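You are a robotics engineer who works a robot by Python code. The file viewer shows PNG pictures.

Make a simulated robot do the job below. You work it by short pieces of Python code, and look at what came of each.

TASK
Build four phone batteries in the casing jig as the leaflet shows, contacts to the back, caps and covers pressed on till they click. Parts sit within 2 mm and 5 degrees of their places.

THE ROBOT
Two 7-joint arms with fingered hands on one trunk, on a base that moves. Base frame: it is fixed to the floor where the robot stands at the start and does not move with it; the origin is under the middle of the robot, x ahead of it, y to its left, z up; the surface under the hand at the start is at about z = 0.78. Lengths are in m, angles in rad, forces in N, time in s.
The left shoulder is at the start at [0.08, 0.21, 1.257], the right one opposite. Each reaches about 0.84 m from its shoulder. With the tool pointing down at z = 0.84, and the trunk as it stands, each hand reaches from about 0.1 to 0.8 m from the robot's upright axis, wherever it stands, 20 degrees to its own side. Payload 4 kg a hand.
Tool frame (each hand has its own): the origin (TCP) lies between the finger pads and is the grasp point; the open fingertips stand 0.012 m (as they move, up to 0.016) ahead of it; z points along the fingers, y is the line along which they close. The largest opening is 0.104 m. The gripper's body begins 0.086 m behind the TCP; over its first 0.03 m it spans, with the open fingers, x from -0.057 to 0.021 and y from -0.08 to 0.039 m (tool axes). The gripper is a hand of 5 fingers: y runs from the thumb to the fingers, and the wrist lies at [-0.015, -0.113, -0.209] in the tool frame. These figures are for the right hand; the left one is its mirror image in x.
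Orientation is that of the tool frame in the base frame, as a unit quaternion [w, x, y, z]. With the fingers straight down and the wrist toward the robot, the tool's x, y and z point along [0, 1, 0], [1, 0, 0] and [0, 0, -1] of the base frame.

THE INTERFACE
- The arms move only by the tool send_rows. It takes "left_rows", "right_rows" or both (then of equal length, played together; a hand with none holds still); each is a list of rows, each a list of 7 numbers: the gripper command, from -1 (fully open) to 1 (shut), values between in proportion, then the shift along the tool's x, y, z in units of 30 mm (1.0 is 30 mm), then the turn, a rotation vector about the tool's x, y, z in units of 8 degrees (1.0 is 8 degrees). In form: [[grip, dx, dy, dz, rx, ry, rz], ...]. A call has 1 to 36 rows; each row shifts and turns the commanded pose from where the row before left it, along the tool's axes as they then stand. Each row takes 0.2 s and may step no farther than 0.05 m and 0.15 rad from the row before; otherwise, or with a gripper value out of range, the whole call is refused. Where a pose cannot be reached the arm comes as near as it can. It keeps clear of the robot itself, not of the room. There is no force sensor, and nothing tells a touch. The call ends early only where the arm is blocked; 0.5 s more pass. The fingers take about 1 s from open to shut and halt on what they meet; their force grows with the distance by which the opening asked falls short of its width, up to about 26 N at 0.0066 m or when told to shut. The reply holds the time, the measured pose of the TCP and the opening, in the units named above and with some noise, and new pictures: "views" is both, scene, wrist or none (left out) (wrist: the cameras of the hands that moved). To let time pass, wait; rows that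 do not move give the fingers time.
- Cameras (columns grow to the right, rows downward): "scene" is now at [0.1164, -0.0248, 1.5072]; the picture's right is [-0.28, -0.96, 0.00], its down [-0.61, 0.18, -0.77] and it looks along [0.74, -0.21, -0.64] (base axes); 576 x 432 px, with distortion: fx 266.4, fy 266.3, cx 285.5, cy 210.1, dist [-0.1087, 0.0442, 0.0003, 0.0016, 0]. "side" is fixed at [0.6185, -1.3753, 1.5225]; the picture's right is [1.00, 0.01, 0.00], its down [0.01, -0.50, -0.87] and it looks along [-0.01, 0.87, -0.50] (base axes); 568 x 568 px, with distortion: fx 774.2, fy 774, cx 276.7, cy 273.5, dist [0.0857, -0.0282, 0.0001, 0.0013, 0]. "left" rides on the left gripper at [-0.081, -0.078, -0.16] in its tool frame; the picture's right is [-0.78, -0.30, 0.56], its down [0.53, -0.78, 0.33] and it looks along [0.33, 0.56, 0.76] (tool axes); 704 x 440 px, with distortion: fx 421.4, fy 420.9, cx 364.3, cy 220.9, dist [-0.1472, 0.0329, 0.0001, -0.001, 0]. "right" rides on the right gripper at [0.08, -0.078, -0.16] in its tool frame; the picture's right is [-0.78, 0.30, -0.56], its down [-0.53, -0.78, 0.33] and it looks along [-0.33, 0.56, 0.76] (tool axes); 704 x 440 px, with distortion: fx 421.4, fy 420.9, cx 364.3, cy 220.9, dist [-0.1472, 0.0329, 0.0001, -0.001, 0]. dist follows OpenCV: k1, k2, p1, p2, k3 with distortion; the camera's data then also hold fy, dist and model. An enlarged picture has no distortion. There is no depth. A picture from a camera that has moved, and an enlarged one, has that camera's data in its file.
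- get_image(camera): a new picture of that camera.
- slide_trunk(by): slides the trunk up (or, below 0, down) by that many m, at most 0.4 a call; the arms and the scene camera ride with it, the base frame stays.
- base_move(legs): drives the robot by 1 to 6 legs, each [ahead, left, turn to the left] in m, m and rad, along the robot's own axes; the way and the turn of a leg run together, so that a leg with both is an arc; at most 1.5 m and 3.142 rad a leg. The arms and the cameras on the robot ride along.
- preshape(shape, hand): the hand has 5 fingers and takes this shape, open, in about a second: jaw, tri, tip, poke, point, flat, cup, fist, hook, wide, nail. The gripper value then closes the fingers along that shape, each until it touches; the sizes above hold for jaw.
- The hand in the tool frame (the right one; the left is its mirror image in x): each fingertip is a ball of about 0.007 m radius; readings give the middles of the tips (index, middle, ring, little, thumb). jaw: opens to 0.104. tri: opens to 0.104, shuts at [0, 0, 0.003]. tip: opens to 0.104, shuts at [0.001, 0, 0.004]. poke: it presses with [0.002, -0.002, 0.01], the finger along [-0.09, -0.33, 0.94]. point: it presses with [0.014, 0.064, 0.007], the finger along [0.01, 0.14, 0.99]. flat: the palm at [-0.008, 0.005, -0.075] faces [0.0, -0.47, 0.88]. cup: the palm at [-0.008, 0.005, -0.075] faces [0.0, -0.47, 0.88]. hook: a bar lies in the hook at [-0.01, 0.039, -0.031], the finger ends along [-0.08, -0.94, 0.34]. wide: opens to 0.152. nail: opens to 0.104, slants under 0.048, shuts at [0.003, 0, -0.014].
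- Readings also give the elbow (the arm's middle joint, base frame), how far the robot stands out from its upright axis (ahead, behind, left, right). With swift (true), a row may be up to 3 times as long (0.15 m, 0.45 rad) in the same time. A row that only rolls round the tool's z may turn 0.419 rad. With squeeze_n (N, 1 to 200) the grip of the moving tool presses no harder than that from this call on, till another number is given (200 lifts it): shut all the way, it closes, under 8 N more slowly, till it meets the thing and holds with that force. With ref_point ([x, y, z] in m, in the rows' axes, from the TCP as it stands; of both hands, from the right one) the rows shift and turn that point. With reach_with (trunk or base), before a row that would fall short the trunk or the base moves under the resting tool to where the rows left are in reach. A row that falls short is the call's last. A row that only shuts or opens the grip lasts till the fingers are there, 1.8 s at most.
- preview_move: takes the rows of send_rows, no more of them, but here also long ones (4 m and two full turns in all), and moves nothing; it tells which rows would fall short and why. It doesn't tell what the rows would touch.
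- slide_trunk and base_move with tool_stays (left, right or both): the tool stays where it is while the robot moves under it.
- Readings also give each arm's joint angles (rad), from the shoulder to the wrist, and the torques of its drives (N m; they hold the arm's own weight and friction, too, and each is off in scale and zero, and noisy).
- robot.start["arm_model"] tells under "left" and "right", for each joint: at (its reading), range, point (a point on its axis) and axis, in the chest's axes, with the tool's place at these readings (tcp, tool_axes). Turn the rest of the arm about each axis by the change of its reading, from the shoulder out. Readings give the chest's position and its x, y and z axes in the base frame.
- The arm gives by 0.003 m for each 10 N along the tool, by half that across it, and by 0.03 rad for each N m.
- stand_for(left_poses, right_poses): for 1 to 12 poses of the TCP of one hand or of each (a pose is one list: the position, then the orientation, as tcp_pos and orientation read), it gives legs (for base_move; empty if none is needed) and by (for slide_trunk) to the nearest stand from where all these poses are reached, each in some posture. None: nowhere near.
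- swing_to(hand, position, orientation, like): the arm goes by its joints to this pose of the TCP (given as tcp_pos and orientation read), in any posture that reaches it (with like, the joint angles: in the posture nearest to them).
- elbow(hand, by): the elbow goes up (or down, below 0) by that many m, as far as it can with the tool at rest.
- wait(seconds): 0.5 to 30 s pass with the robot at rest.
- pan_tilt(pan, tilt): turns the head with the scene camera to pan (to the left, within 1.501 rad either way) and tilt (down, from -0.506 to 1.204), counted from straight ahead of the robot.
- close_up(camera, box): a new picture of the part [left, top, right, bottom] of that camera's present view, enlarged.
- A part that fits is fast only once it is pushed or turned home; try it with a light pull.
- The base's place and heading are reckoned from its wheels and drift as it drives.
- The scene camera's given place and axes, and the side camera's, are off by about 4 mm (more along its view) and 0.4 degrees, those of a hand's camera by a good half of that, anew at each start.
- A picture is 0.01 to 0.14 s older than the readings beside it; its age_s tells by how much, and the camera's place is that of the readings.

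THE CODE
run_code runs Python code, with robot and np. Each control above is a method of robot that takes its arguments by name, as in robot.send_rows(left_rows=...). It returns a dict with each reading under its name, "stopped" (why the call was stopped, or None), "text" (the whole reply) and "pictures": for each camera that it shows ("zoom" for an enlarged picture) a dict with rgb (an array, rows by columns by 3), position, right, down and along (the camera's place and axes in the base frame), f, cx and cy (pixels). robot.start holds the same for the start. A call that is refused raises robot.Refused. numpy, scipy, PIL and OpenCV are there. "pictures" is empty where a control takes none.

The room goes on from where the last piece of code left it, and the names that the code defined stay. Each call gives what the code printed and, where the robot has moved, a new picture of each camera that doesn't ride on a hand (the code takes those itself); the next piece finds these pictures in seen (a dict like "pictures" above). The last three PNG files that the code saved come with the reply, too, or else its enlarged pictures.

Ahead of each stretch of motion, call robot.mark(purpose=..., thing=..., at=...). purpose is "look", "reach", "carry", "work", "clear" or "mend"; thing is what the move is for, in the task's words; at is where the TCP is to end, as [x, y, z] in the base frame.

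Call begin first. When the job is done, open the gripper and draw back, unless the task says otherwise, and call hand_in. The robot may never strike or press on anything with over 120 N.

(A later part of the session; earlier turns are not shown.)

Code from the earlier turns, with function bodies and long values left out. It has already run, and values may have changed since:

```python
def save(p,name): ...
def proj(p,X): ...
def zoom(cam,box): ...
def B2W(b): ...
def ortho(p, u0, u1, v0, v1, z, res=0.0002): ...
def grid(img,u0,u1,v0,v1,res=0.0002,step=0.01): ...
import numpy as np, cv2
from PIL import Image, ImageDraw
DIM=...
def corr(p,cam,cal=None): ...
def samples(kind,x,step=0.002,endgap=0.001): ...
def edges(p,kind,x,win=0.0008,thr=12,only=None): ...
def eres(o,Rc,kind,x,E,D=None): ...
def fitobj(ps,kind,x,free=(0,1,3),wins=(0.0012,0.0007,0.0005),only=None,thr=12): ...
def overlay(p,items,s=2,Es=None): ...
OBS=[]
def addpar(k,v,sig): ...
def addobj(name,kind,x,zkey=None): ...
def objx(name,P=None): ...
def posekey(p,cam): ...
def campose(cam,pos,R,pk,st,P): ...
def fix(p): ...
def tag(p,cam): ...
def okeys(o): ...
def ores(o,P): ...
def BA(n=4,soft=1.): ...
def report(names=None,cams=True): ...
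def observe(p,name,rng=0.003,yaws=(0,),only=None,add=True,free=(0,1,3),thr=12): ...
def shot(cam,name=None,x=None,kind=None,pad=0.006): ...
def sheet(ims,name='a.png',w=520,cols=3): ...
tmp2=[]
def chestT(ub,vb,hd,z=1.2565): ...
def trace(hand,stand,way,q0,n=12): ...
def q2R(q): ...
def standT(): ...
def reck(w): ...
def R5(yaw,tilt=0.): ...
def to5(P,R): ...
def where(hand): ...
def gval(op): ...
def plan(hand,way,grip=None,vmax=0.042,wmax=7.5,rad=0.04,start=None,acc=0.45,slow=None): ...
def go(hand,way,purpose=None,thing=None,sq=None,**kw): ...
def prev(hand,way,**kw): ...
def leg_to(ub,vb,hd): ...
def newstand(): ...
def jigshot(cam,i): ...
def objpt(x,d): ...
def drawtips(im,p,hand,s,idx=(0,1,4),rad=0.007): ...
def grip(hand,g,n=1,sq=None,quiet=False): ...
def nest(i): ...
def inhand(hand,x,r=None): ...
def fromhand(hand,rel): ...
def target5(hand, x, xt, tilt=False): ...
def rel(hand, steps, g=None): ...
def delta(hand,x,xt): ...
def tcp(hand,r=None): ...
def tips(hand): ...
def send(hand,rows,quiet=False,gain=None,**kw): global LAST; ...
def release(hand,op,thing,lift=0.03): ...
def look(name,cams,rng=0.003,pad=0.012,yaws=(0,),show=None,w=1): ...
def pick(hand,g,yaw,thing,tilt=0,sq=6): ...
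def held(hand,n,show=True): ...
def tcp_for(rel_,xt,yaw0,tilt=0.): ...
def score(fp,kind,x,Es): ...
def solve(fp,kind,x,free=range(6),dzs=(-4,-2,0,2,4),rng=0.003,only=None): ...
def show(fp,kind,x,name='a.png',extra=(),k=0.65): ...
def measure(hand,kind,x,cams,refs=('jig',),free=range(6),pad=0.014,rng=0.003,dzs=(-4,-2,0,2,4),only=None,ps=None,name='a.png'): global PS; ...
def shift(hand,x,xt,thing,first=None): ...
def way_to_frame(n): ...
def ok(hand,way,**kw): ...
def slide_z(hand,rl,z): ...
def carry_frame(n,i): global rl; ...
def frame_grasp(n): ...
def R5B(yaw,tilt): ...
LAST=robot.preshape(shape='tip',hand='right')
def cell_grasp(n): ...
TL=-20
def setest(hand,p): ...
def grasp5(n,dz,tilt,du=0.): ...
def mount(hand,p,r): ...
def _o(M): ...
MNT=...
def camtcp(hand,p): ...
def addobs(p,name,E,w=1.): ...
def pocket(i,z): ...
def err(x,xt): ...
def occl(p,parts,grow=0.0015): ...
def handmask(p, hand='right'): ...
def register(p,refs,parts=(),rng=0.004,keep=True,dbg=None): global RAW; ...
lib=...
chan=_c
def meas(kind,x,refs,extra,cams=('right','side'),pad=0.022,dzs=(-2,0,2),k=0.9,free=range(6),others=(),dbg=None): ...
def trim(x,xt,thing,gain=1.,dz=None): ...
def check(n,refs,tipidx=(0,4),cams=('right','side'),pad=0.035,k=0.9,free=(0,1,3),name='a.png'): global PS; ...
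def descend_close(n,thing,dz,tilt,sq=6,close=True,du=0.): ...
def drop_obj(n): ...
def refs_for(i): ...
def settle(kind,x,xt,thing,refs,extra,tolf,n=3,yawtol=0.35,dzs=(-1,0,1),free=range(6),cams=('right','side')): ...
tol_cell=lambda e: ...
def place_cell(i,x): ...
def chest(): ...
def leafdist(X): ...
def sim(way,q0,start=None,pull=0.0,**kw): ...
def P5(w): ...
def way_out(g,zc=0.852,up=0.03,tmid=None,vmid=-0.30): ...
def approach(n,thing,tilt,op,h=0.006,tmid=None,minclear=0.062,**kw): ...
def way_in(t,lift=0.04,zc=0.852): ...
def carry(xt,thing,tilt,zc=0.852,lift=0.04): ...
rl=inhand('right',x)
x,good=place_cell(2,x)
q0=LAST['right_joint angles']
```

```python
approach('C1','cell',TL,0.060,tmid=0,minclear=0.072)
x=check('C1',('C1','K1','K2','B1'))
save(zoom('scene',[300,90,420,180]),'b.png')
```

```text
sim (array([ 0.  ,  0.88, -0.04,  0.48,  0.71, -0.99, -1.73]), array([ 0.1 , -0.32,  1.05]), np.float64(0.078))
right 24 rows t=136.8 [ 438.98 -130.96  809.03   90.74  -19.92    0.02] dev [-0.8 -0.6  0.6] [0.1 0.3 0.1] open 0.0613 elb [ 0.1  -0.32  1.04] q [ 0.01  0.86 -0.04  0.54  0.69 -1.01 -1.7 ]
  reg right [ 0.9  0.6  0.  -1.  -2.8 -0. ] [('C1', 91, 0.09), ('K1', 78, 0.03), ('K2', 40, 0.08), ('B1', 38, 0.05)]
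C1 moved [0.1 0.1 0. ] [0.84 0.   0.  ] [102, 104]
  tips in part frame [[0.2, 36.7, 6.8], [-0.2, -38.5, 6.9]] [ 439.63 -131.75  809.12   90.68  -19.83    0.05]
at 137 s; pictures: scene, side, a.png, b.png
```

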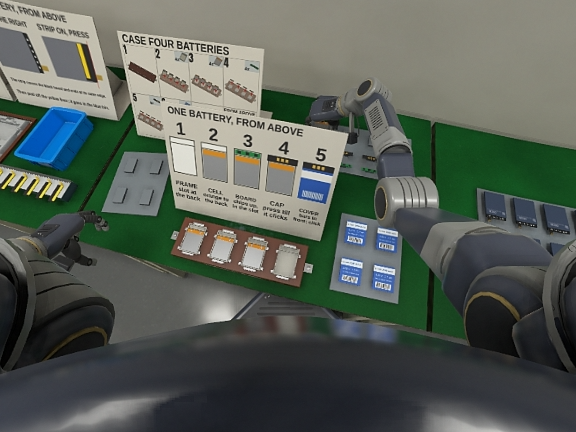

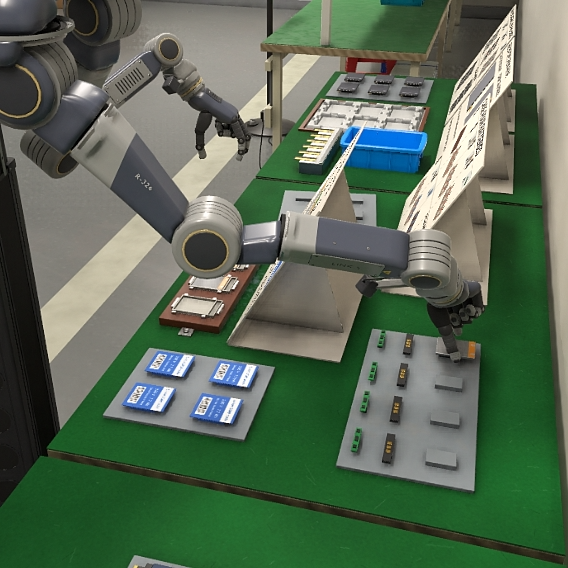

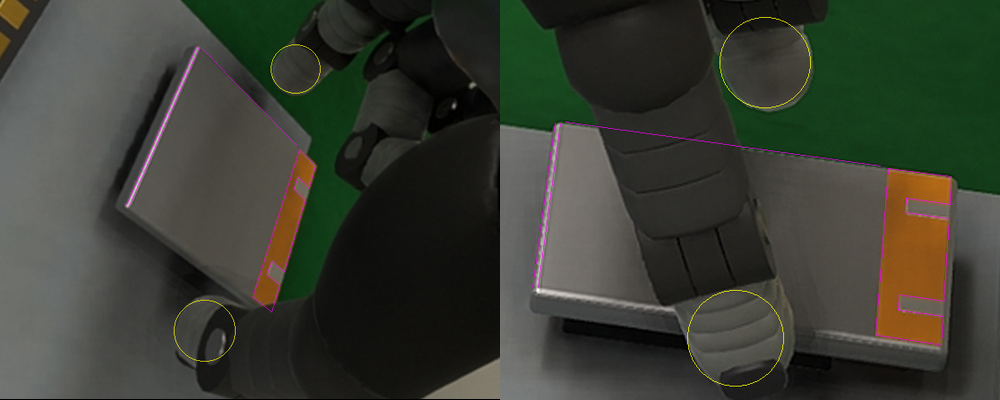

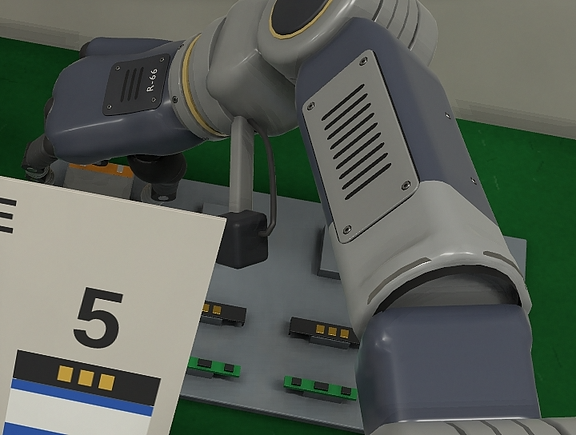

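```python
P,R=tcp('right'); cp=P+R@MNT['right'][0]; print('camera',B2W(cp))
p=fix(tag(zoom('side',[330,240,425,335]),'side')); im=Image.fromarray(p['rgb']); d=ImageDraw.Draw(im); c=proj(p,cp)[0]; rr=0.02*p['f']/((cp-p['position'])@p['along']); d.ellipse([c[0]-rr,c[1]-rr,c[0]+rr,c[1]+rr],outline=(255,255,0)); im.save('c.png')
descend_close('C1','cell',-0.0020,TL)
x=check('C1',('K1','K2','B1'),free=range(6),name='b.png'); rl=inhand('right',x); print(rl[1]*1000)
assert 0.040<LAST['right_gripper_width']<0.044 and rl[1][2]<0.0035
carry(pocket(3,0.8165),'cell',TL)
x=meas('cell',fromhand('right',rl),refs_for(3),('N3',),dzs=(-4,-2,0,2)); e=err(x,pocket(3,0.8165))
```

```text
camera [ 0.3106 -0.2109  0.9326]
right 5 rows t=138.9 [ 439.16 -130.76  800.45   90.66  -19.8     0.05] dev [-0.9 -0.5 -0.4] [0.  0.1 0. ] open 0.0434 elb [ 0.1  -0.32  1.04] q [ 0.    0.86 -0.03  0.5   0.7  -0.98 -1.72]
  reg right [ 0.3  0.4  0.7  0.4  0.7 -0.9] [('K1', 78, 0.02), ('K2', 36, 0.07), ('B1', 39, 0.03)]
C1 moved [-0.4 -1.6  0.3] [ 1.36  0.97 -0.19] [94, 102]
  tips in part frame [[1.0, 29.0, -3.0], [0.2, -28.3, -2.5]] [ 439.33 -130.97  800.14   90.65  -19.83    0.06]
[-0.4785 -2.3364  0.833 ]
sim (array([ 0.52, -0.9 , -0.63,  2.05,  0.19, -0.89, -1.72]), array([-0.35, -0.31,  1.08]), np.float64(0.078))
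right 22 rows t=144.7 [ -10.17 -124.87  816.13   89.11  -20.06   -0.01] dev [ 0.8 -1.7 -1.4] [-0.  -0.2  0. ] open 0.0415 elb [-0.34 -0.36  1.06] q [ 0.32 -0.8  -0.61  2.05  0.15 -0.85 -1.49]
  reg right [ 1.3  0.3  0.8 -0.4  0.1 -0.7] [('N2', 83, 0.04), ('N3', 76, 0.1), ('jig', 53, 0.2)]
cell u v z [ -10.53 -124.86  813.66] yaw,tilts [-1.03  0.37 -0.12] [('right', 100, 0.06), ('side', 81, 0.04)]
  in hand [ 0.4 -1.5  1.5] tips z [811.7 811.5]
  off (u v z yaw) [-0.52  1.2  -2.84 -0.85]
at 145 s; pictures: scene, side, c.png, b.png, a.png
```

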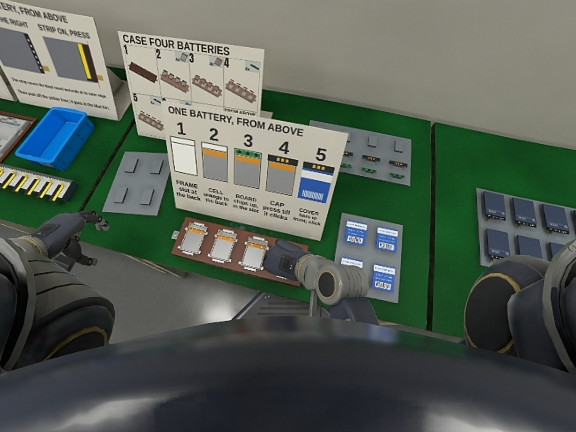

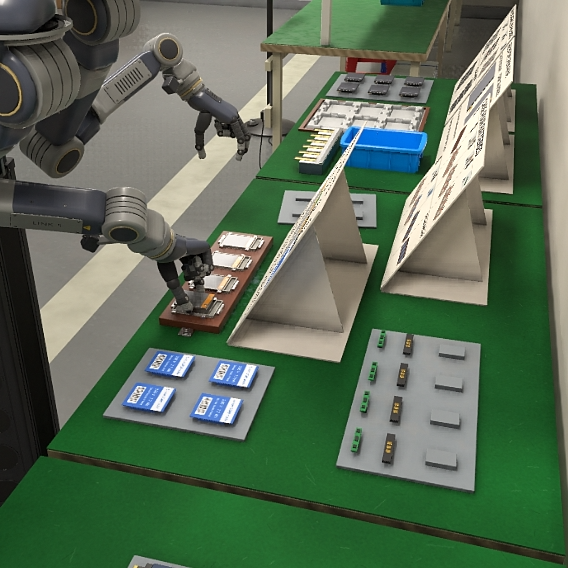

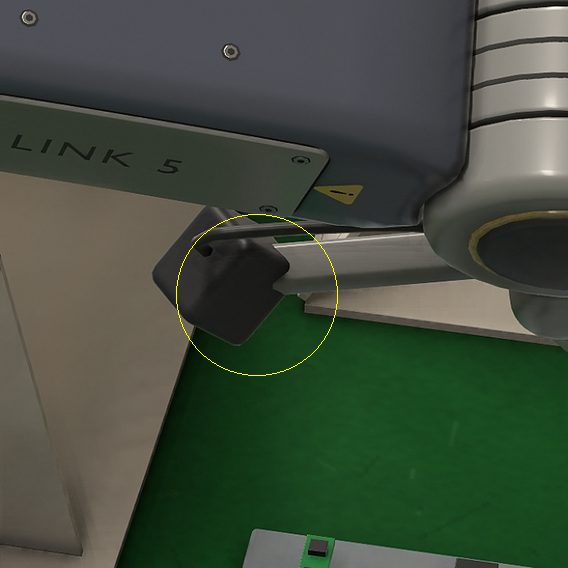

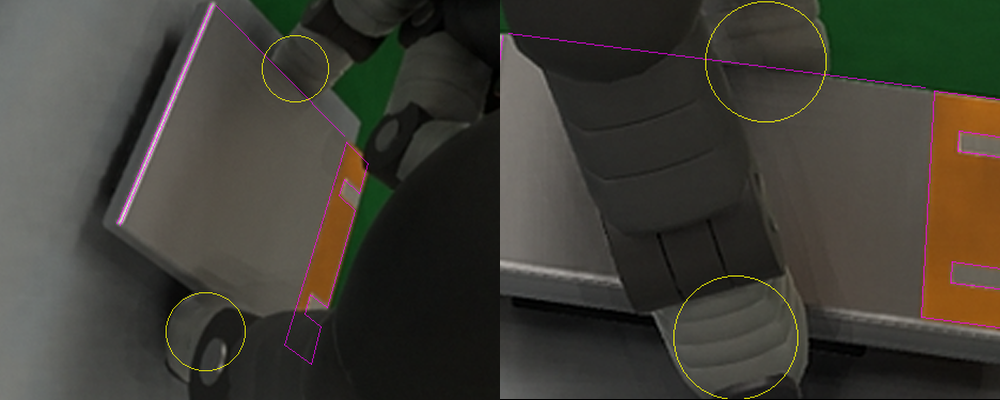

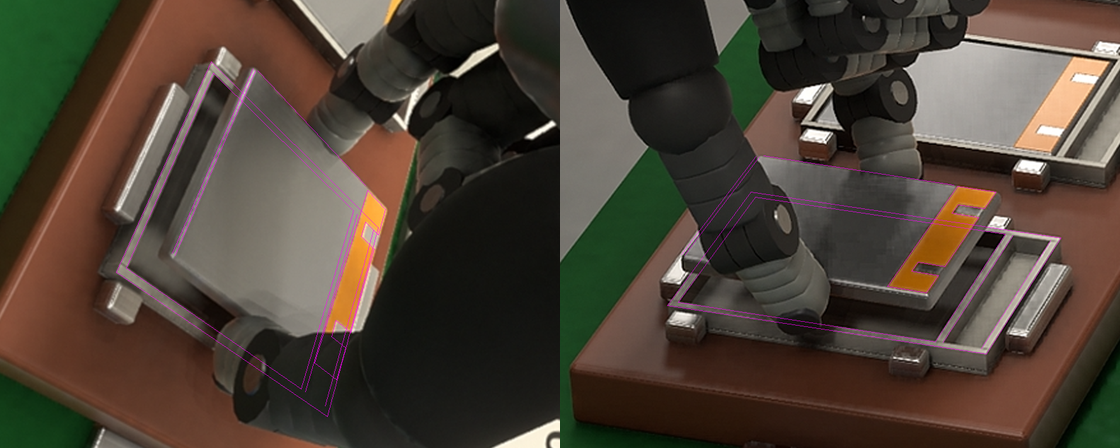

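```python
def settle(kind,x,xt,thing,refs,extra,tolf,n=3,yawtol=0.35,dzs=(-1,0,1),free=range(6),cams=('right','side')):
    for it in range(n+1):
        e=np.r_[(x[:3]-xt[:3])*1000,np.degrees(x[3]-xt[3])]
        if tolf(e): return x,True
        if it==n: break
        t=np.array(xt[:4])
        t[3]=x[3] if abs(e[3])<yawtol else t[3]+np.radians(np.sign(e[3])*min(0.4,abs(e[3])*0.45))
        if abs(e[2])<0.5: t[2]=x[2]
        t[:2]+=np.sign(e[:2])*np.minimum(0.3,np.abs(e[:2])*0.25)*1e-3
        d=delta('right',x,t); robot.mark(purpose='carry',thing=thing,at=reck(target5('right',x,t)[:3]))
        steps=[d] if np.abs(d[:3]).max()<0.002 else [(d[0]*.8,d[1]*.8,d[2]*.5,d[3]),(d[0]*.2,d[1]*.2,d[2]*.5,0)]
        send('right',rel('right',steps),quiet=True); x=np.array(x); x[:4]=t
        x=meas(kind,x,refs,extra,dzs=dzs,free=free,cams=cams); err(x,xt)
    return x,False
x,good=place_cell(3,x); print(good)
```

```text
reg right [ 0.6 -0.5  0.2  0.6  0.4 -0.6] [('N2', 78, 0.03), ('N3', 72, 0.11), ('jig', 50, 0.2)]
cell u v z [  -8.96 -125.8   811.35] yaw,tilts [ 0.86 -0.25 -0.5 ] [('right', 103, 0.07), ('side', 76, 0.02)]
  in hand [-0.1 -1.4  1.4] tips z [809.2 809.7]
  off (u v z yaw) [1.05 0.26 0.73 1.04]
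  reg right [ 0.8 -0.7  0.   1.2  0.5 -0.9] [('N2', 77, 0.04), ('N3', 71, 0.1), ('jig', 49, 0.22)]
cell u v z [  -9.29 -126.46  810.69] yaw,tilts [ 0.41 -0.21 -0.62] [('right', 102, 0.05), ('side', 73, 0.03)]
  in hand [-0.4 -1.1  1.8] tips z [808.7 809.3]
  off (u v z yaw) [ 0.72 -0.4   0.07  0.6 ]
  reg right [ 0.4 -0.8  0.7  0.  -0.5  0.2] [('N2', 73, 0.03), ('N3', 71, 0.08), ('jig', 49, 0.17)]
cell u v z [  -9.53 -125.74  810.74] yaw,tilts [-0.26 -0.34 -0.7 ] [('right', 103, 0.07), ('side', 79, 0.03)]
  in hand [-0.3 -1.2  1.8] tips z [808.7 809.4]
  off (u v z yaw) [ 0.47  0.32  0.13 -0.07]
False
at 147 s; pictures: scene, side, a.png
```

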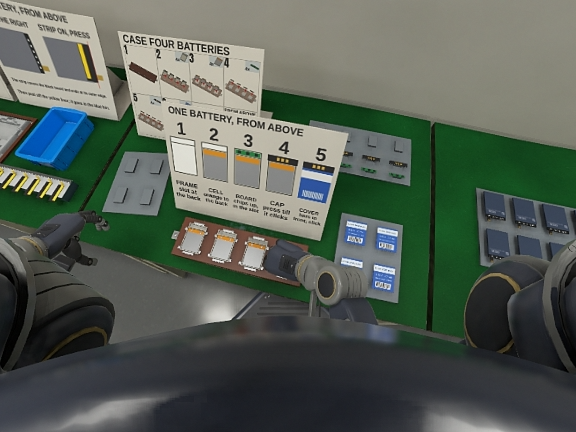

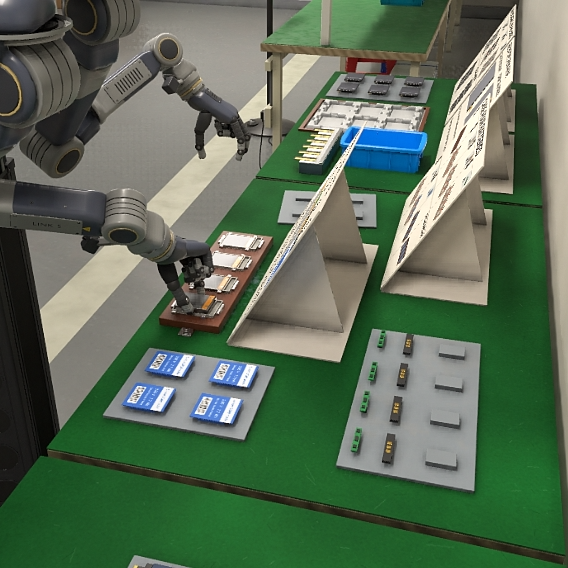

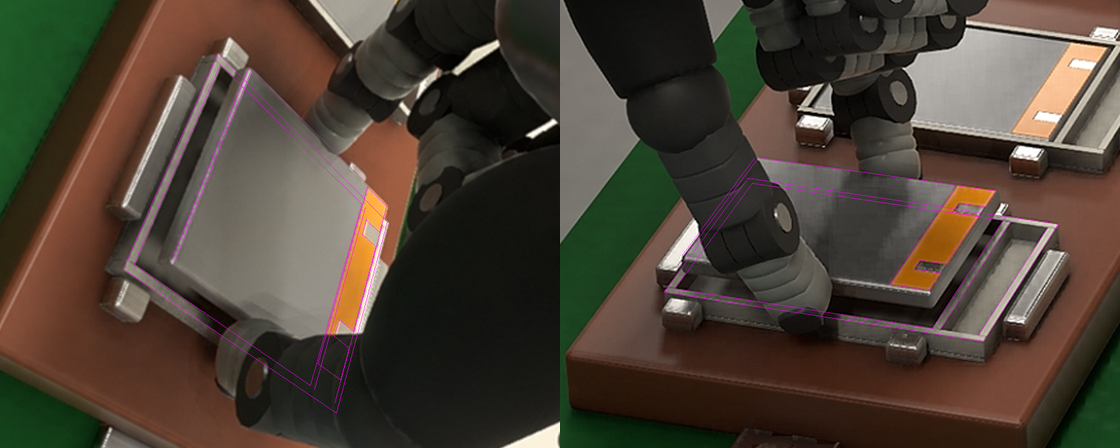

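```python
release('right',0.056,'cell')
x=meas('cell',pocket(3,0.8022),refs_for(3),('N3',),dzs=(0,2,4)); err(x,pocket(3,0.8022))
BA(5,soft=3); report(['N0','N1','N2','N3','B1','B2','B3','B4','K1','K4'])
```

```text
right 1 rows t=148.3 [ -10.28 -124.51  812.14   88.64  -20.24    0.08] dev [ 0.4  0.1 -0.4] [ 0.1 -0.   0. ] open 0.0574 elb [-0.34 -0.36  1.06] q [ 0.32 -0.8  -0.6   2.04  0.15 -0.84 -1.49]
  reg right [ 0.4 -0.6  1.   1.7 -0.7  0.5] [('N2', 73, 0.05), ('N3', 21, 0.19), ('jig', 47, 0.2)]
cell u v z [  -9.89 -125.51  802.42] yaw,tilts [-0.12 -0.13  0.11] [('right', 110, 0.03), ('side', 82, 0.04)]
  in hand [ 3.  -1.2  9.2] tips z [808.4 809.3]
  off (u v z yaw) [0.12 0.55 0.22 0.06]
scene [-0.6 -0.9  2.  -8.8 -1.1 -1.7] +- [0.7 0.8 1.2 0.9 0.8 0.7]
side [ 1.1  0.3 -1.3  2.5 -2.  -3.2] +- [1.4 1.1 1.1 0.4 0.9 0.7]
left [-0.4  0.2  1.3  0.1 -1.7 -1. ] +- [0.7 0.6 1.  1.5 1.2 1.1]
right [-1.7 -0.1  3.3  3.8  3.3  0.5] +- [0.9 0.5 1.  0.9 0.7 0.7]
{'pitch': 85.0, 'su': np.float64(42.01), 'sl': np.float64(31.17), 'st': np.float64(5.26), 'pv': np.float64(29.52), 'pu': np.float64(27.08), 'pl': np.float64(6.67), 'pw': np.float64(5.22), 'fL': np.float64(76.94), 'fW': np.float64(51.99), 'fw': np.float64(1.93), 'fs': np.float64(11.0), 'fH': 6.5, 'cL': np.float64(59.26), 'cW': np.float64(44.96), 'co': np.float64(20.14), 'bL': np.float64(8.02), 'bW': np.float64(46.9), 'kL': np.float64(11.91), 'kW': np.float64(54.61), 'gp': np.float64(7.99), 'gw': np.float64(5.11), 'gl': np.float64(6.2), 'go': np.float64(0.14), 'vL': np.float64(64.45), 'vW': np.float64(54.67), 'vb0': np.float64(12.9), 'vb1': np.float64(28.54), 'po': np.float64(-6.31), 'ct': np.float64(23.11), 'cs': np.float64(23.25)}
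stand [-3.3  0.2 -2.4]
N0 [ -4.9 128.7 802.4] 0.09 +- [0.5 0.5 1.2] [('ri', 67, 0.06), ('ri', 37, 0.03), ('ri', 17, 0.05), ('ri', 84, 0.08), ('ri', 75, 0.06), ('ri', 76, 0.06)]
N1 [ -4.7  44.2 802.4] 0.1 +- [0.5 0.5 1.2] [('ri', 23, 0.03), ('ri', 79, 0.05), ('ri', 72, 0.08), ('ri', 72, 0.08), ('ri', 75, 0.06), ('ri', 75, 0.06)]
N2 [ -4.4 -41.4 802.4] 0.13 +- [0.5 0.5 1.2] [('ri', 25, 0.07), ('ri', 83, 0.03), ('ri', 78, 0.04), ('ri', 77, 0.05), ('ri', 73, 0.03), ('ri', 73, 0.05)]
N3 [  -4.3 -125.9  802.4] -0.14 +- [0.5 0.5 1.2] [('ri', 47, 0.06), ('ri', 76, 0.08), ('ri', 72, 0.09), ('ri', 71, 0.09), ('ri', 70, 0.08), ('ri', 21, 0.08)]
B1 [ 321.6 -131.9  796.9] 0.92 +- [0.5 0.6 1.2] [('si', 50, 0.12), ('ri', 48, 0.03), ('ri', 38, 0.02), ('ri', 39, 0.02)]
B2 [ 321.4 -225.7  796.9] 0.9 +- [0.6 0.6 1.2] [('si', 50, 0.14), ('ri', 48, 0.07), ('ri', 50, 0.03), ('ri', 50, 0.04)]
B3 [ 321.8 -301.7  796.9] 0.92 +- [0.6 0.6 1.2] [('si', 50, 0.08), ('sc', 39, 0.07), ('ri', 48, 0.04), ('ri', 42, 0.02), ('ri', 33, 0.03), ('ri', 39, 0.04)]
B4 [ 324.3 -387.2  796.9] 0.81 +- [0.6 0.6 1.2] [('ri', 50, 0.02), ('ri', 29, 0.02), ('sc', 38, 0.03), ('ri', 30, 0.01), ('ri', 32, 0.04), ('ri', 30, 0.02)]
K1 [ 365.4 -134.4  795.5] 0.85 +- [0.5 0.7 1.2] [('si', 80, 0.06), ('ri', 71, 0.04), ('ri', 39, 0.03), ('ri', 48, 0.03), ('ri', 77, 0.02), ('ri', 76, 0.02)]
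K4 [ 369.  -389.4  795.5] 0.85 +- [0.6 0.7 1.2] [('sc', 75, 0.08), ('ri', 75, 0.03), ('ri', 76, 0.1), ('ri', 77, 0.05), ('ri', 47, 0.04), ('ri', 37, 0.03)]
at 148 s; pictures: scene, side, a.png
```

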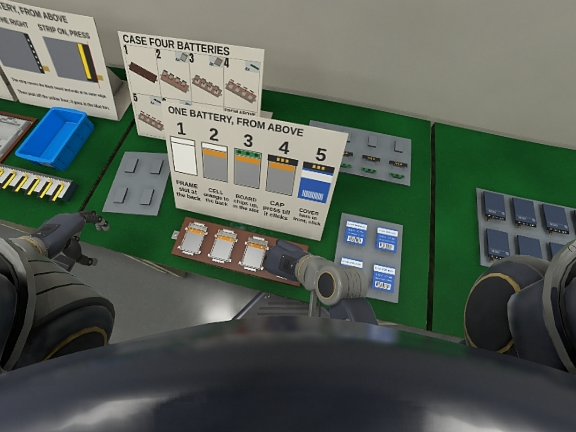

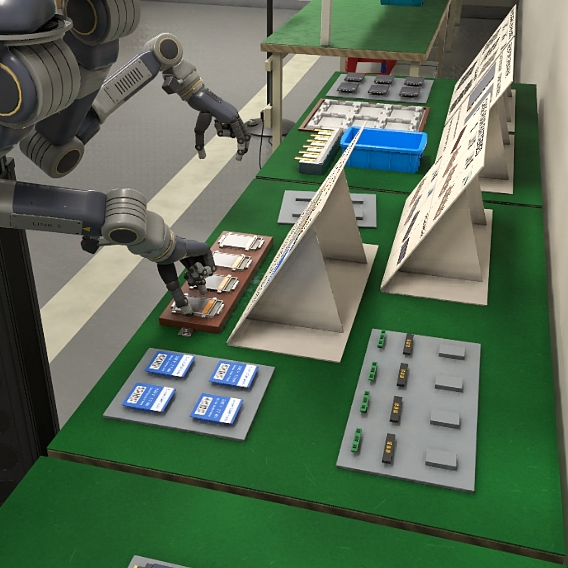

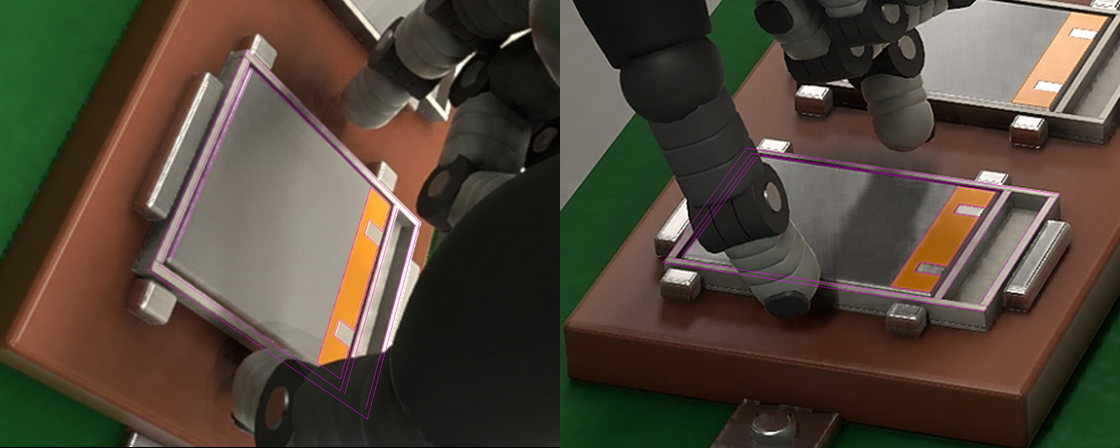

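```python
def go(hand,way,purpose=None,thing=None,sq=None,rest=0,**kw):
    rows=plan(hand,way,**kw); rows+=[[rows[-1][0],0,0,0,0,0,0]]*rest
    if purpose: robot.mark(purpose=purpose,thing=thing,at=reck(way[-1][:3]))
    return send(hand,rows,**({'squeeze_n':sq} if sq else {}))
NV=[0]
def refresh(idx=range(4),thr=0.15):
    ps=[jigshot('scene',i) for i in range(4)]; pk=posekey(ps[0],'scene')
    for p in ps: 
        x_,E,q=observe(p,'jig',rng=0.002)
    BA(3); out=[]
    for i in idx:
        n='N%d'%i; pp=[ps[i],shot('side',n,pad=0.01)]; xx,Es,q=fitobj([fix(p) for p in pp],'frame',objx(n),wins=(0.0008,0.0005,0.0004)); out.append((n,xx,pp,Es))
        print(n,((xx-objx(n))*1000).round(2),q,[((fitobj([fix(p)],'frame',xx,wins=(0.0005,))[0]-objx(n))*1000).round(2)[[0,1,3]] for p in pp])
    return out
def renew(n,xx,pp,Es):
    NV[0]+=1; old='%s_old%d'%(n,NV[0]); addobj(old,'frame',objx(n),'seat')
    for o in OBS:
        if o['name']==n: o['name']=old
    addobj(n,'frame',xx,'seat')
    for p,E in zip(pp,Es): addobs(p,n,E)
approach('B4','board',0,0.058,h=0.007)
x=check('B4',('B4','B3','K4','K3'))
fr=refresh()
```

```text
sim (array([ 0.49,  0.7 ,  0.06,  0.82,  0.58, -1.71, -1.85]), array([ 0.05, -0.41,  1.01]), np.float64(0.235))
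right 17 rows t=152.7 [ 323.56 -386.12  806.06   90.78   -0.03   -0.07] dev [-1.4 -0.3 -1.9] [-0.2 -0.1  0.1] open 0.0587 elb [ 0.05 -0.41  1.01] q [ 0.49  0.67  0.06  0.85  0.59 -1.72 -1.85]
  reg right [ 0.3  0.2 -0.2  0.7 -0.3 -0.9] [('B4', 49, 0.07), ('B3', 40, 0.07)]
B4 moved [0.1 0.  0. ] [0.57 0.   0.  ] [50, 16]
  tips in part frame [[-0.9, 36.7, 5.1], [-0.6, -35.7, 5.5]] [ 323.7  -386.43  805.7    90.79   -0.06   -0.13]
N0 [-0.02  0.23  0.   -3.32] (515, 0.036) [array([ 0.01,  0.23, -3.47]), array([-0.06,  0.21, -2.98])]
N1 [-0.03  0.05  0.   -0.72] (523, 0.037) [array([-0.  ,  0.05, -1.16]), array([-0.06,  0.07,  0.05])]
N2 [-0.08  0.02  0.   -0.2 ] (334, 0.042) [array([-0.08,  0.02, -0.37]), array([ 0.11, -0.02,  1.93])]
N3 [ 0.    0.43  0.   -0.72] (278, 0.048) [array([ 0.  ,  0.43, -0.73]), array([ -0.17,   1.09, -34.32])]
at 153 s; pictures: scene, side, a.png
```

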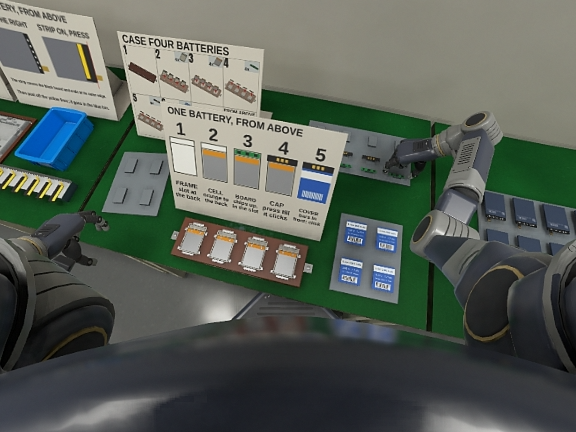

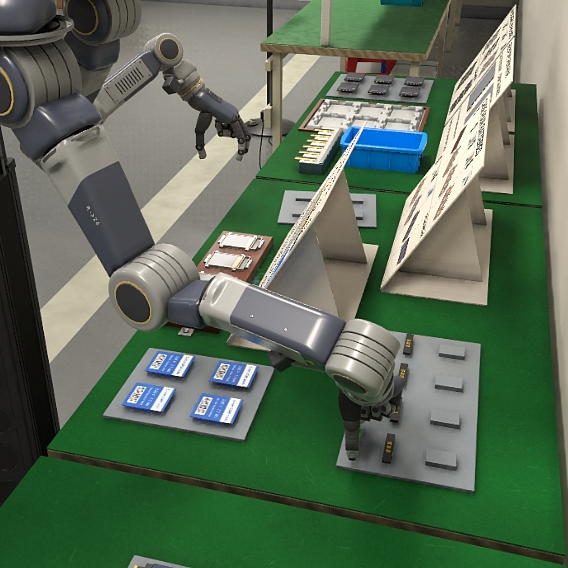

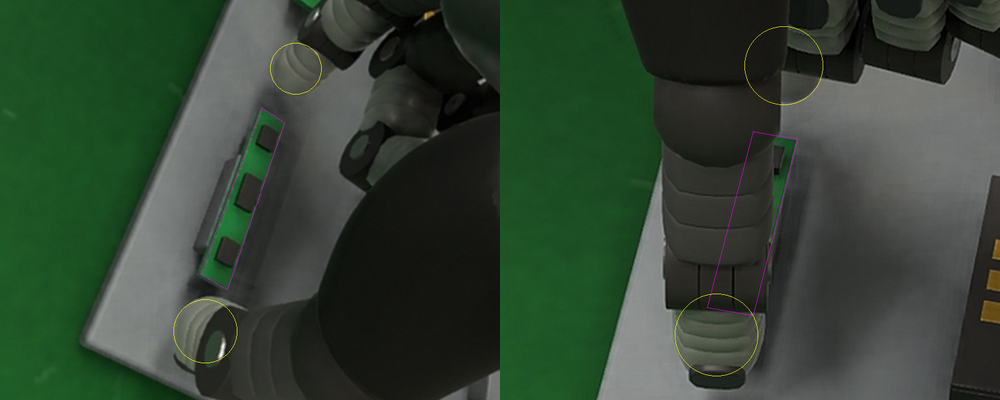

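```python
for n,xx,pp,Es in fr:
    if n=='N0': renew(n,xx,pp,Es)
    if n=='N3': renew(n,xx,pp[:1],Es[:1])
BA(4); report(['N0','N1','N2','N3'],cams=False)
p=shot('right','B4',pad=0.004); xx,E,q=observe(p,'B4',rng=0,add=False); overlay(fix(p),[('board',objx('B4'))],2,E).save('a.png')
x0=objx('B4'); reg=(x0[0]-0.008,x0[0]+0.008,x0[1]-0.028,x0[1]+0.028)
Image.fromarray(np.vstack([np.array(grid(ortho(fix(pp_),*reg,x0[2]+dz,0.00005),*reg,res=0.00005,step=0.002)) for pp_,dz in((p,0),(p,0.0015),(tmp2[7][0],0.0015))])).save('b.png'); print(x0)
```

```text
N0 [ -5.  128.9 802.5] -0.09 +- [0.5 0.5 1.1] [('sc', 274, 0.03), ('si', 241, 0.04)]
N1 [ -4.7  44.2 802.5] 0.11 +- [0.5 0.5 1.1] [('ri', 23, 0.03), ('ri', 79, 0.05), ('ri', 72, 0.08), ('ri', 72, 0.08), ('ri', 75, 0.06), ('ri', 75, 0.06)]
N2 [ -4.4 -41.4 802.5] 0.13 +- [0.5 0.5 1.1] [('ri', 25, 0.07), ('ri', 83, 0.03), ('ri', 78, 0.04), ('ri', 77, 0.05), ('ri', 73, 0.03), ('ri', 73, 0.05)]
N3 [  -4.3 -125.5  802.5] -0.16 +- [0.5 0.5 1.1] [('sc', 274, 0.05)]
[ 0.3243 -0.3871  0.7969  0.0143]
at 153 s; pictures: a.png, b.png
```

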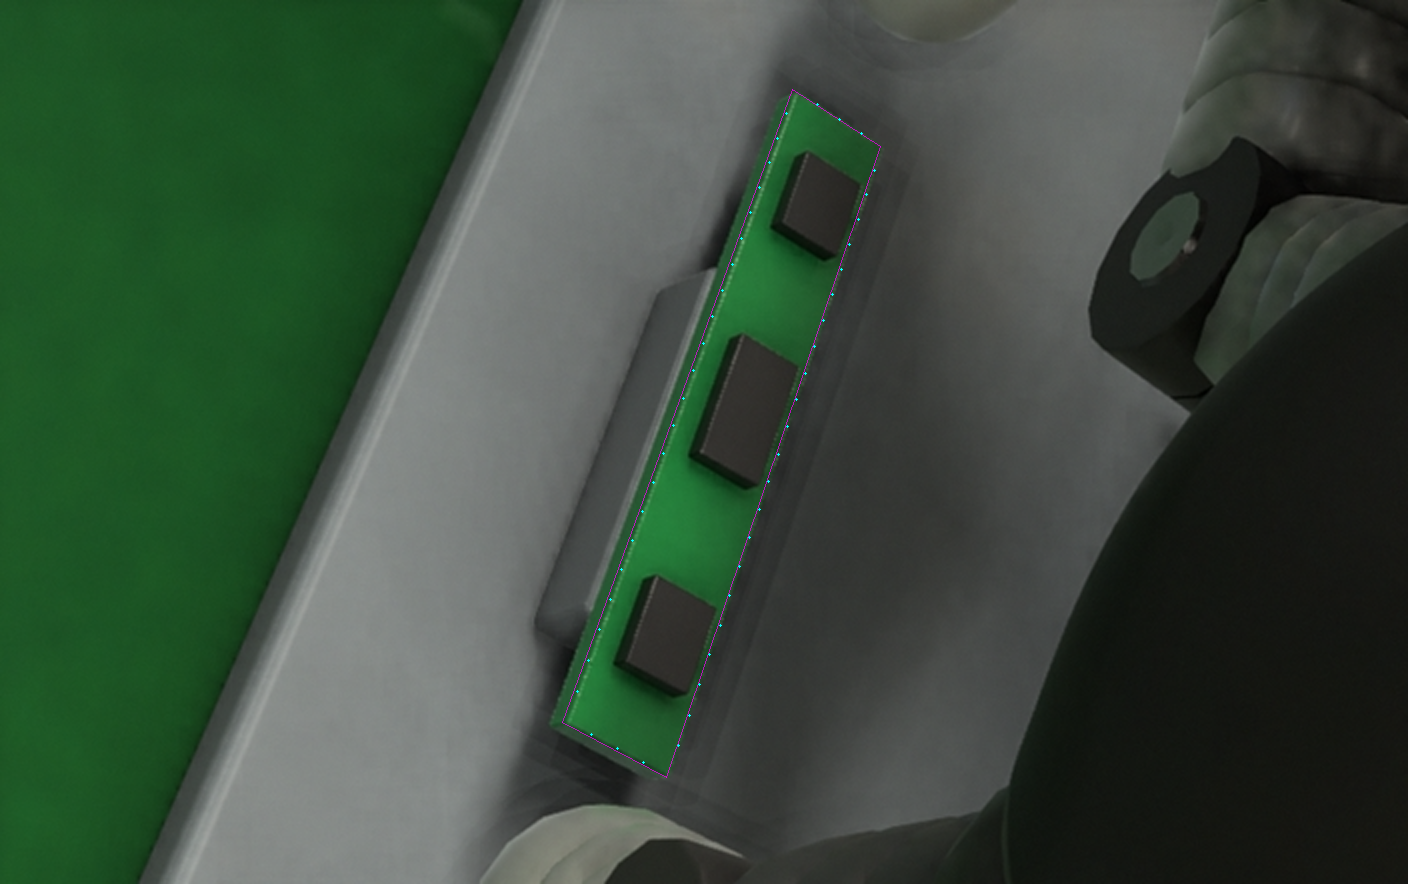

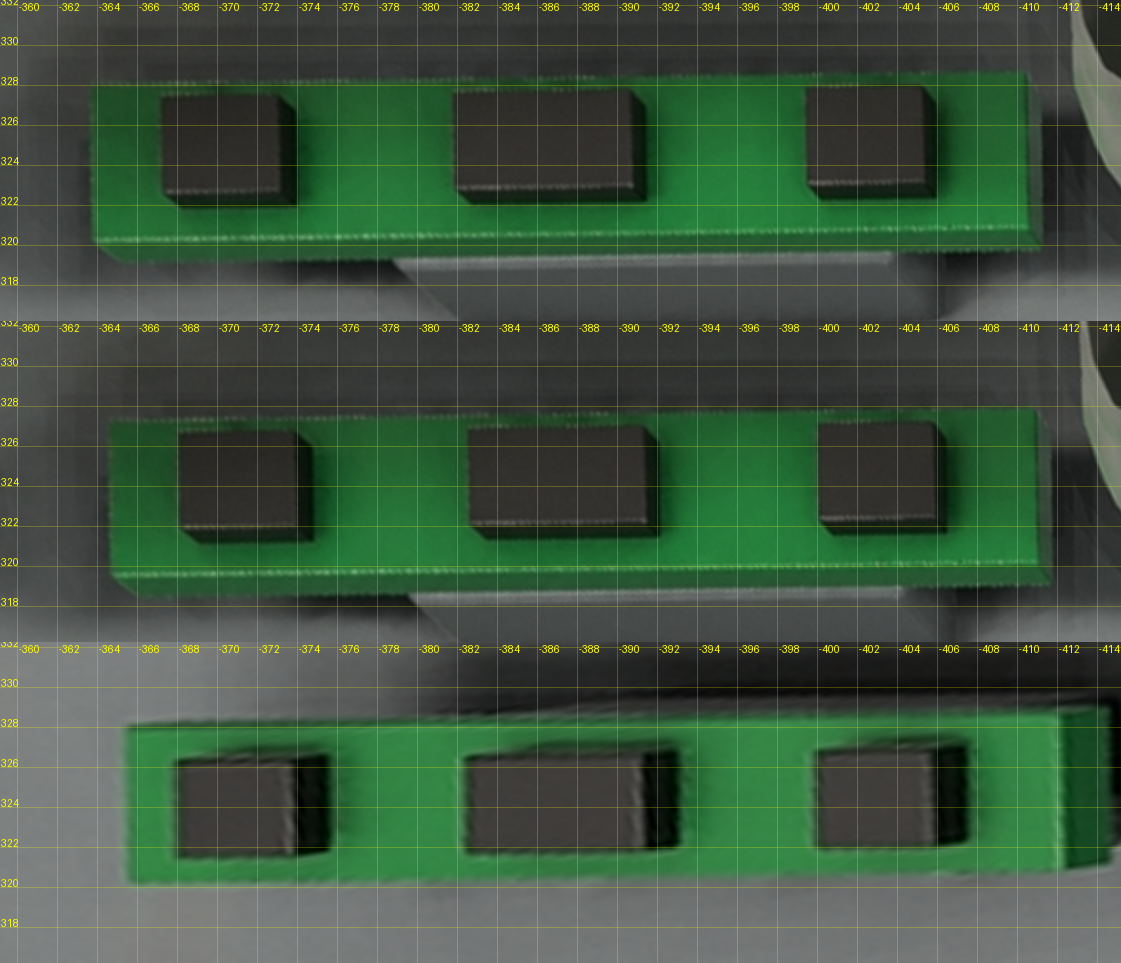

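```python
lib=lib.replace("""    if kind=='cap':""","""    if kind=='board':
        for c,h in((.016,.003),(0,.0045),(-.016,.003)): e+=rect(-.0025,.0025,c-h,c+h,'green',-1,z=0.0014,which='l')+rect(-.0025,.0025,c-h,c+h,'green',-1,which='r')
    if kind=='cap':""")
_D=dict(DIM); _c=chan; exec(lib); DIM.update(_D); chan=_c
_samples=samples
def samples(kind,x,step=0.002,endgap=0.001):
    return _samples(kind,x,0.001,0.0006) if kind=='board' else _samples(kind,x,step,endgap)
xx,Es,q=fitobj([fix(p),fix(tmp2[7][0])],'board',objx('B4'),free=range(6)); print((xx[:4]-objx('B4'))*1000,np.degrees(xx[4:]),q)
descend_close('B4','board',-0.0009,0,close=False)
x=check('B4',('B4','B3'))
```

```text
Traceback (most recent call last):
  File "code87", line 9, in <module>
    xx,Es,q=fitobj([fix(p),fix(tmp2[7][0])],'board',objx('B4'),free=range(6)); print((xx[:4]-objx('B4'))*1000,np.degrees(xx[4:]),q)
            ~~~~~~^^^^^^^^^^^^^^^^^^^^^^^^^^^^^^^^^^^^^^^^^^^^^^^^^^^^^^^^^^^
  File "code14", line 106, in fitobj
    s=least_squares(f,np.zeros(len(free)),loss='cauchy',f_scale=0.15); x[free]+=s.x*np.where(np.array(free)<3,1e-3,1e-2)
  File "code14", line 104, in f
    y=x0.copy(); y[free]+=a*np.where(np.array(free)<3,1e-3,1e-2)
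                 ~^^^^^^
IndexError: index 4 is out of bounds for axis 0 with size 4
at 153 s; pictures: none, as the robot has not moved
```

```python
xx,Es,q=fitobj([fix(p),fix(tmp2[7][0])],'board',np.r_[objx('B4'),0,0],free=(0,1,2,3,4)); print((xx[:4]-objx('B4'))*1000,np.degrees(xx[4:]),q)
descend_close('B4','board',-0.0009,0,close=False)
x=check('B4',('B4','B3'))
```

```text
[ 0.0004 -0.037   0.322   0.5175] [-0.0257  0.    ] (240, 0.053)
right 3 rows t=153.7 [ 324.46 -385.62  800.04   90.77   -0.07   -0.16] dev [-0.2  0.7  1.4] [-0.1 -0.   0.1] open 0.0587 elb [ 0.05 -0.41  1.01] q [ 0.49  0.68  0.06  0.83  0.58 -1.7  -1.86]
  reg right [ 0.3 -0.  -0.   1.1  0.   0.2] [('B4', 119, 0.08), ('B3', 93, 0.05)]
B4 moved [0.1 0.  0. ] [0.56 0.   0.  ] [120, 24]
  tips in part frame [[-0.4, 37.5, 0.5], [-0.1, -34.9, 0.7]] [ 324.19 -385.65  801.     90.81   -0.06   -0.2 ]
at 154 s; pictures: scene, side, a.png
```

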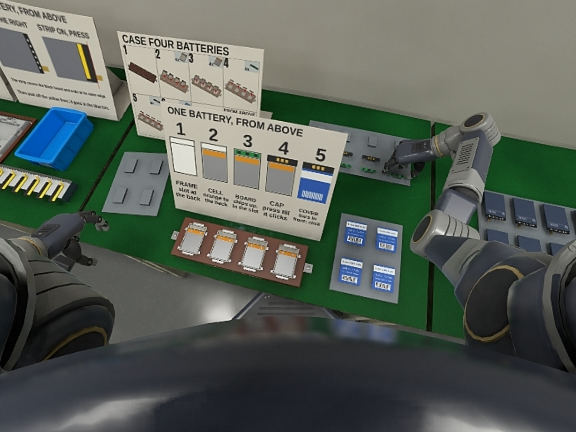

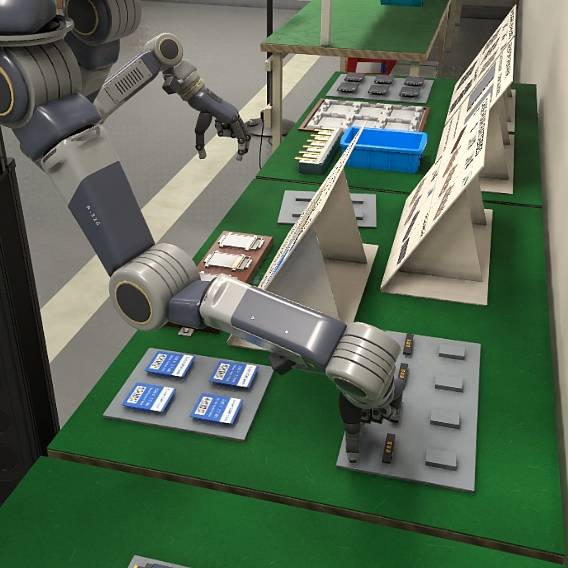

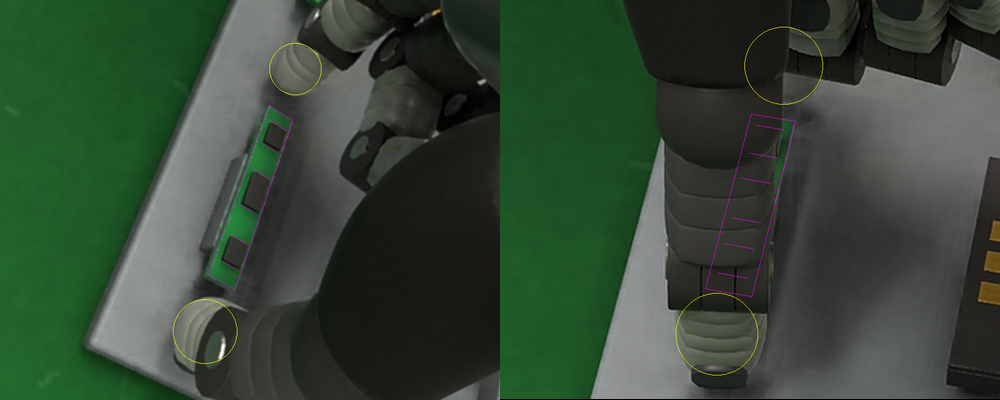

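```python
robot.mark(purpose='reach',thing='board',at=reck(to5(*tcp('right'))[:3]-[0,0,0.0013]))
send('right',rel('right',[(0,0,-0.0013),(0,0,0)])+[[1.,0,0,0,0,0,0]],squeeze_n=5); print(LAST['right_fingertips'])
x=check('B4',('B3','B2'),free=(0,1,2,3,4,5)); rl=inhand('right',x); print(rl[1]*1000)
```

```text
right 3 rows t=155.5 [ 323.88 -385.84  799.7    90.78   -0.07   -0.21] dev [-0.8 -0.5  0. ] [-0.  -0.   0.1] open 0.0418 elb [ 0.05 -0.41  1.01] q [ 0.49  0.68  0.06  0.82  0.58 -1.7  -1.87]
[[-0.0008, 0.0275, 0.0034], [-0.0072, -0.004, -0.0516], [-0.0254, -0.0076, -0.0586], [-0.0353, -0.0095, -0.0654], [0.0006, -0.0315, 0.0035]]
  reg right [-0.3  0.2  0.2 -0.1 -1.1 -0.8] [('B3', 106, 0.03)]
B4 moved [-0.1  0.   0.2] [ 0.96 -0.34 -4.7 ] [109, 21]
  tips in part frame [[0.9, 28.7, -0.9], [-0.6, -30.3, -1.2]] [ 324.22 -385.91  799.52   90.84   -0.08   -0.2 ]
[ 0.074  -1.1834  2.4363]
at 155 s; pictures: scene, side, a.png
```

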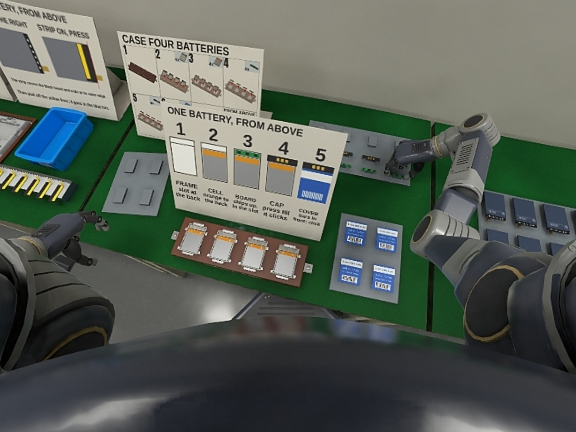

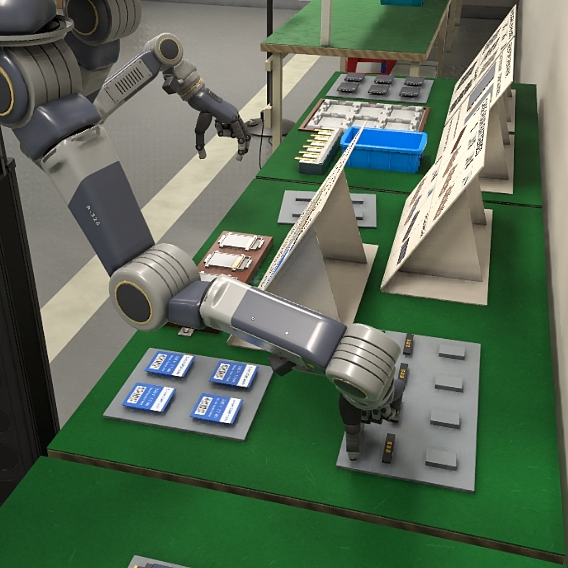

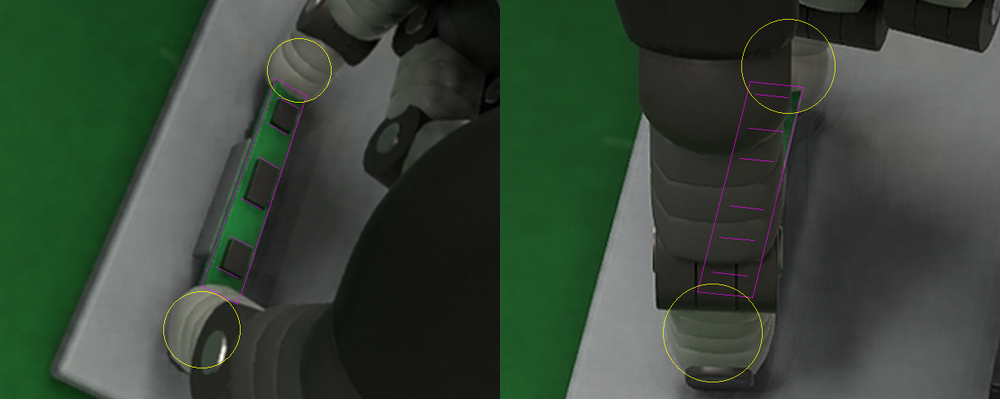

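```python
def slot(i,z):
    n=objx('N%d'%i); q=objpt(n,[DIM['fL']/2-(DIM['fs']+DIM['fw'])/2,0,0]); return np.r_[q[:2],z,n[3]]
def way_in(t,lift=0.04,zc=0.852):
    w=to5(*tcp('right')); way=[(w[0],w[1],w[2]+lift,w[3],w[4])]
    if w[1]>-0.30 and w[0]>0.2: way+=[(w[0]-0.01,-0.31,min(zc,w[2]+lift+0.005),90,w[4])]
    if w[0]>0.06: way+=[(0.03,-0.30,zc,90,t[4])]
    return way+[(t[0],t[1],zc-0.008,t[3],t[4]),t]
def carry(xt,thing,tilt,zc=0.852,lift=0.04):
    t=tcp_for(rl,xt,90,tilt); way=way_in(t,lift,zc); r_=ok('right',way,rad=0.04,slow=0.25,acc=0.3); assert 'every' in r_[1],r_
    s=sim(way,LAST['right_joint angles']); print('sim',s); assert s[2]>0.06
    go('right',way,'carry',thing,rad=0.04,slow=0.25,acc=0.3,rest=2)
carry(slot(0,0.815),'board',0)
x=meas('board',fromhand('right',rl),refs_for(0),('N0',),dzs=(-4,-2,0,2),cams=('right','side','scene'),pad=0.03,dbg='b.png'); e=err(x,slot(0,0.815))
```

```text
sim (array([-0.43,  0.6 , -0.89,  1.18,  0.53, -0.95, -0.12]), array([ 0.02, -0.28,  1.  ]), np.float64(0.149))
right 25 rows t=161.2 [ 28.38 130.15 816.64  89.7    0.09   0.12] dev [ 1.9  0.2 -1.1] [0.4 0.3 0.2] open 0.0415 elb [ 0.02 -0.28  1.  ] q [-0.45  0.59 -0.84  1.18  0.52 -0.96 -0.15]
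  reg right [-0.4  0.1 -0.7  0.8 -0.6 -1.2] [('N0', 217, 0.05), ('N1', 82, 0.03), ('jig', 66, 0.06)]
  reg scene [ 0.2  0.1 -0.5 -0.3 -0.5 -0.3] [('N0', 189, 0.03), ('N1', 274, 0.03), ('jig', 131, 0.08)]
board u v z [ 29.31 130.49 810.79] yaw,tilts [-0.02  0.06 -3.4 ] [('right', 63, 0.04), ('side', 46, 0.11), ('scene', 33, 0.05)]
  in hand [-0.9 -0.1  4.8] tips z [812.1 812.2]
  off (u v z yaw) [ 2.32  1.65 -4.21  0.07]
at 161 s; pictures: scene, side, b.png, a.png
```

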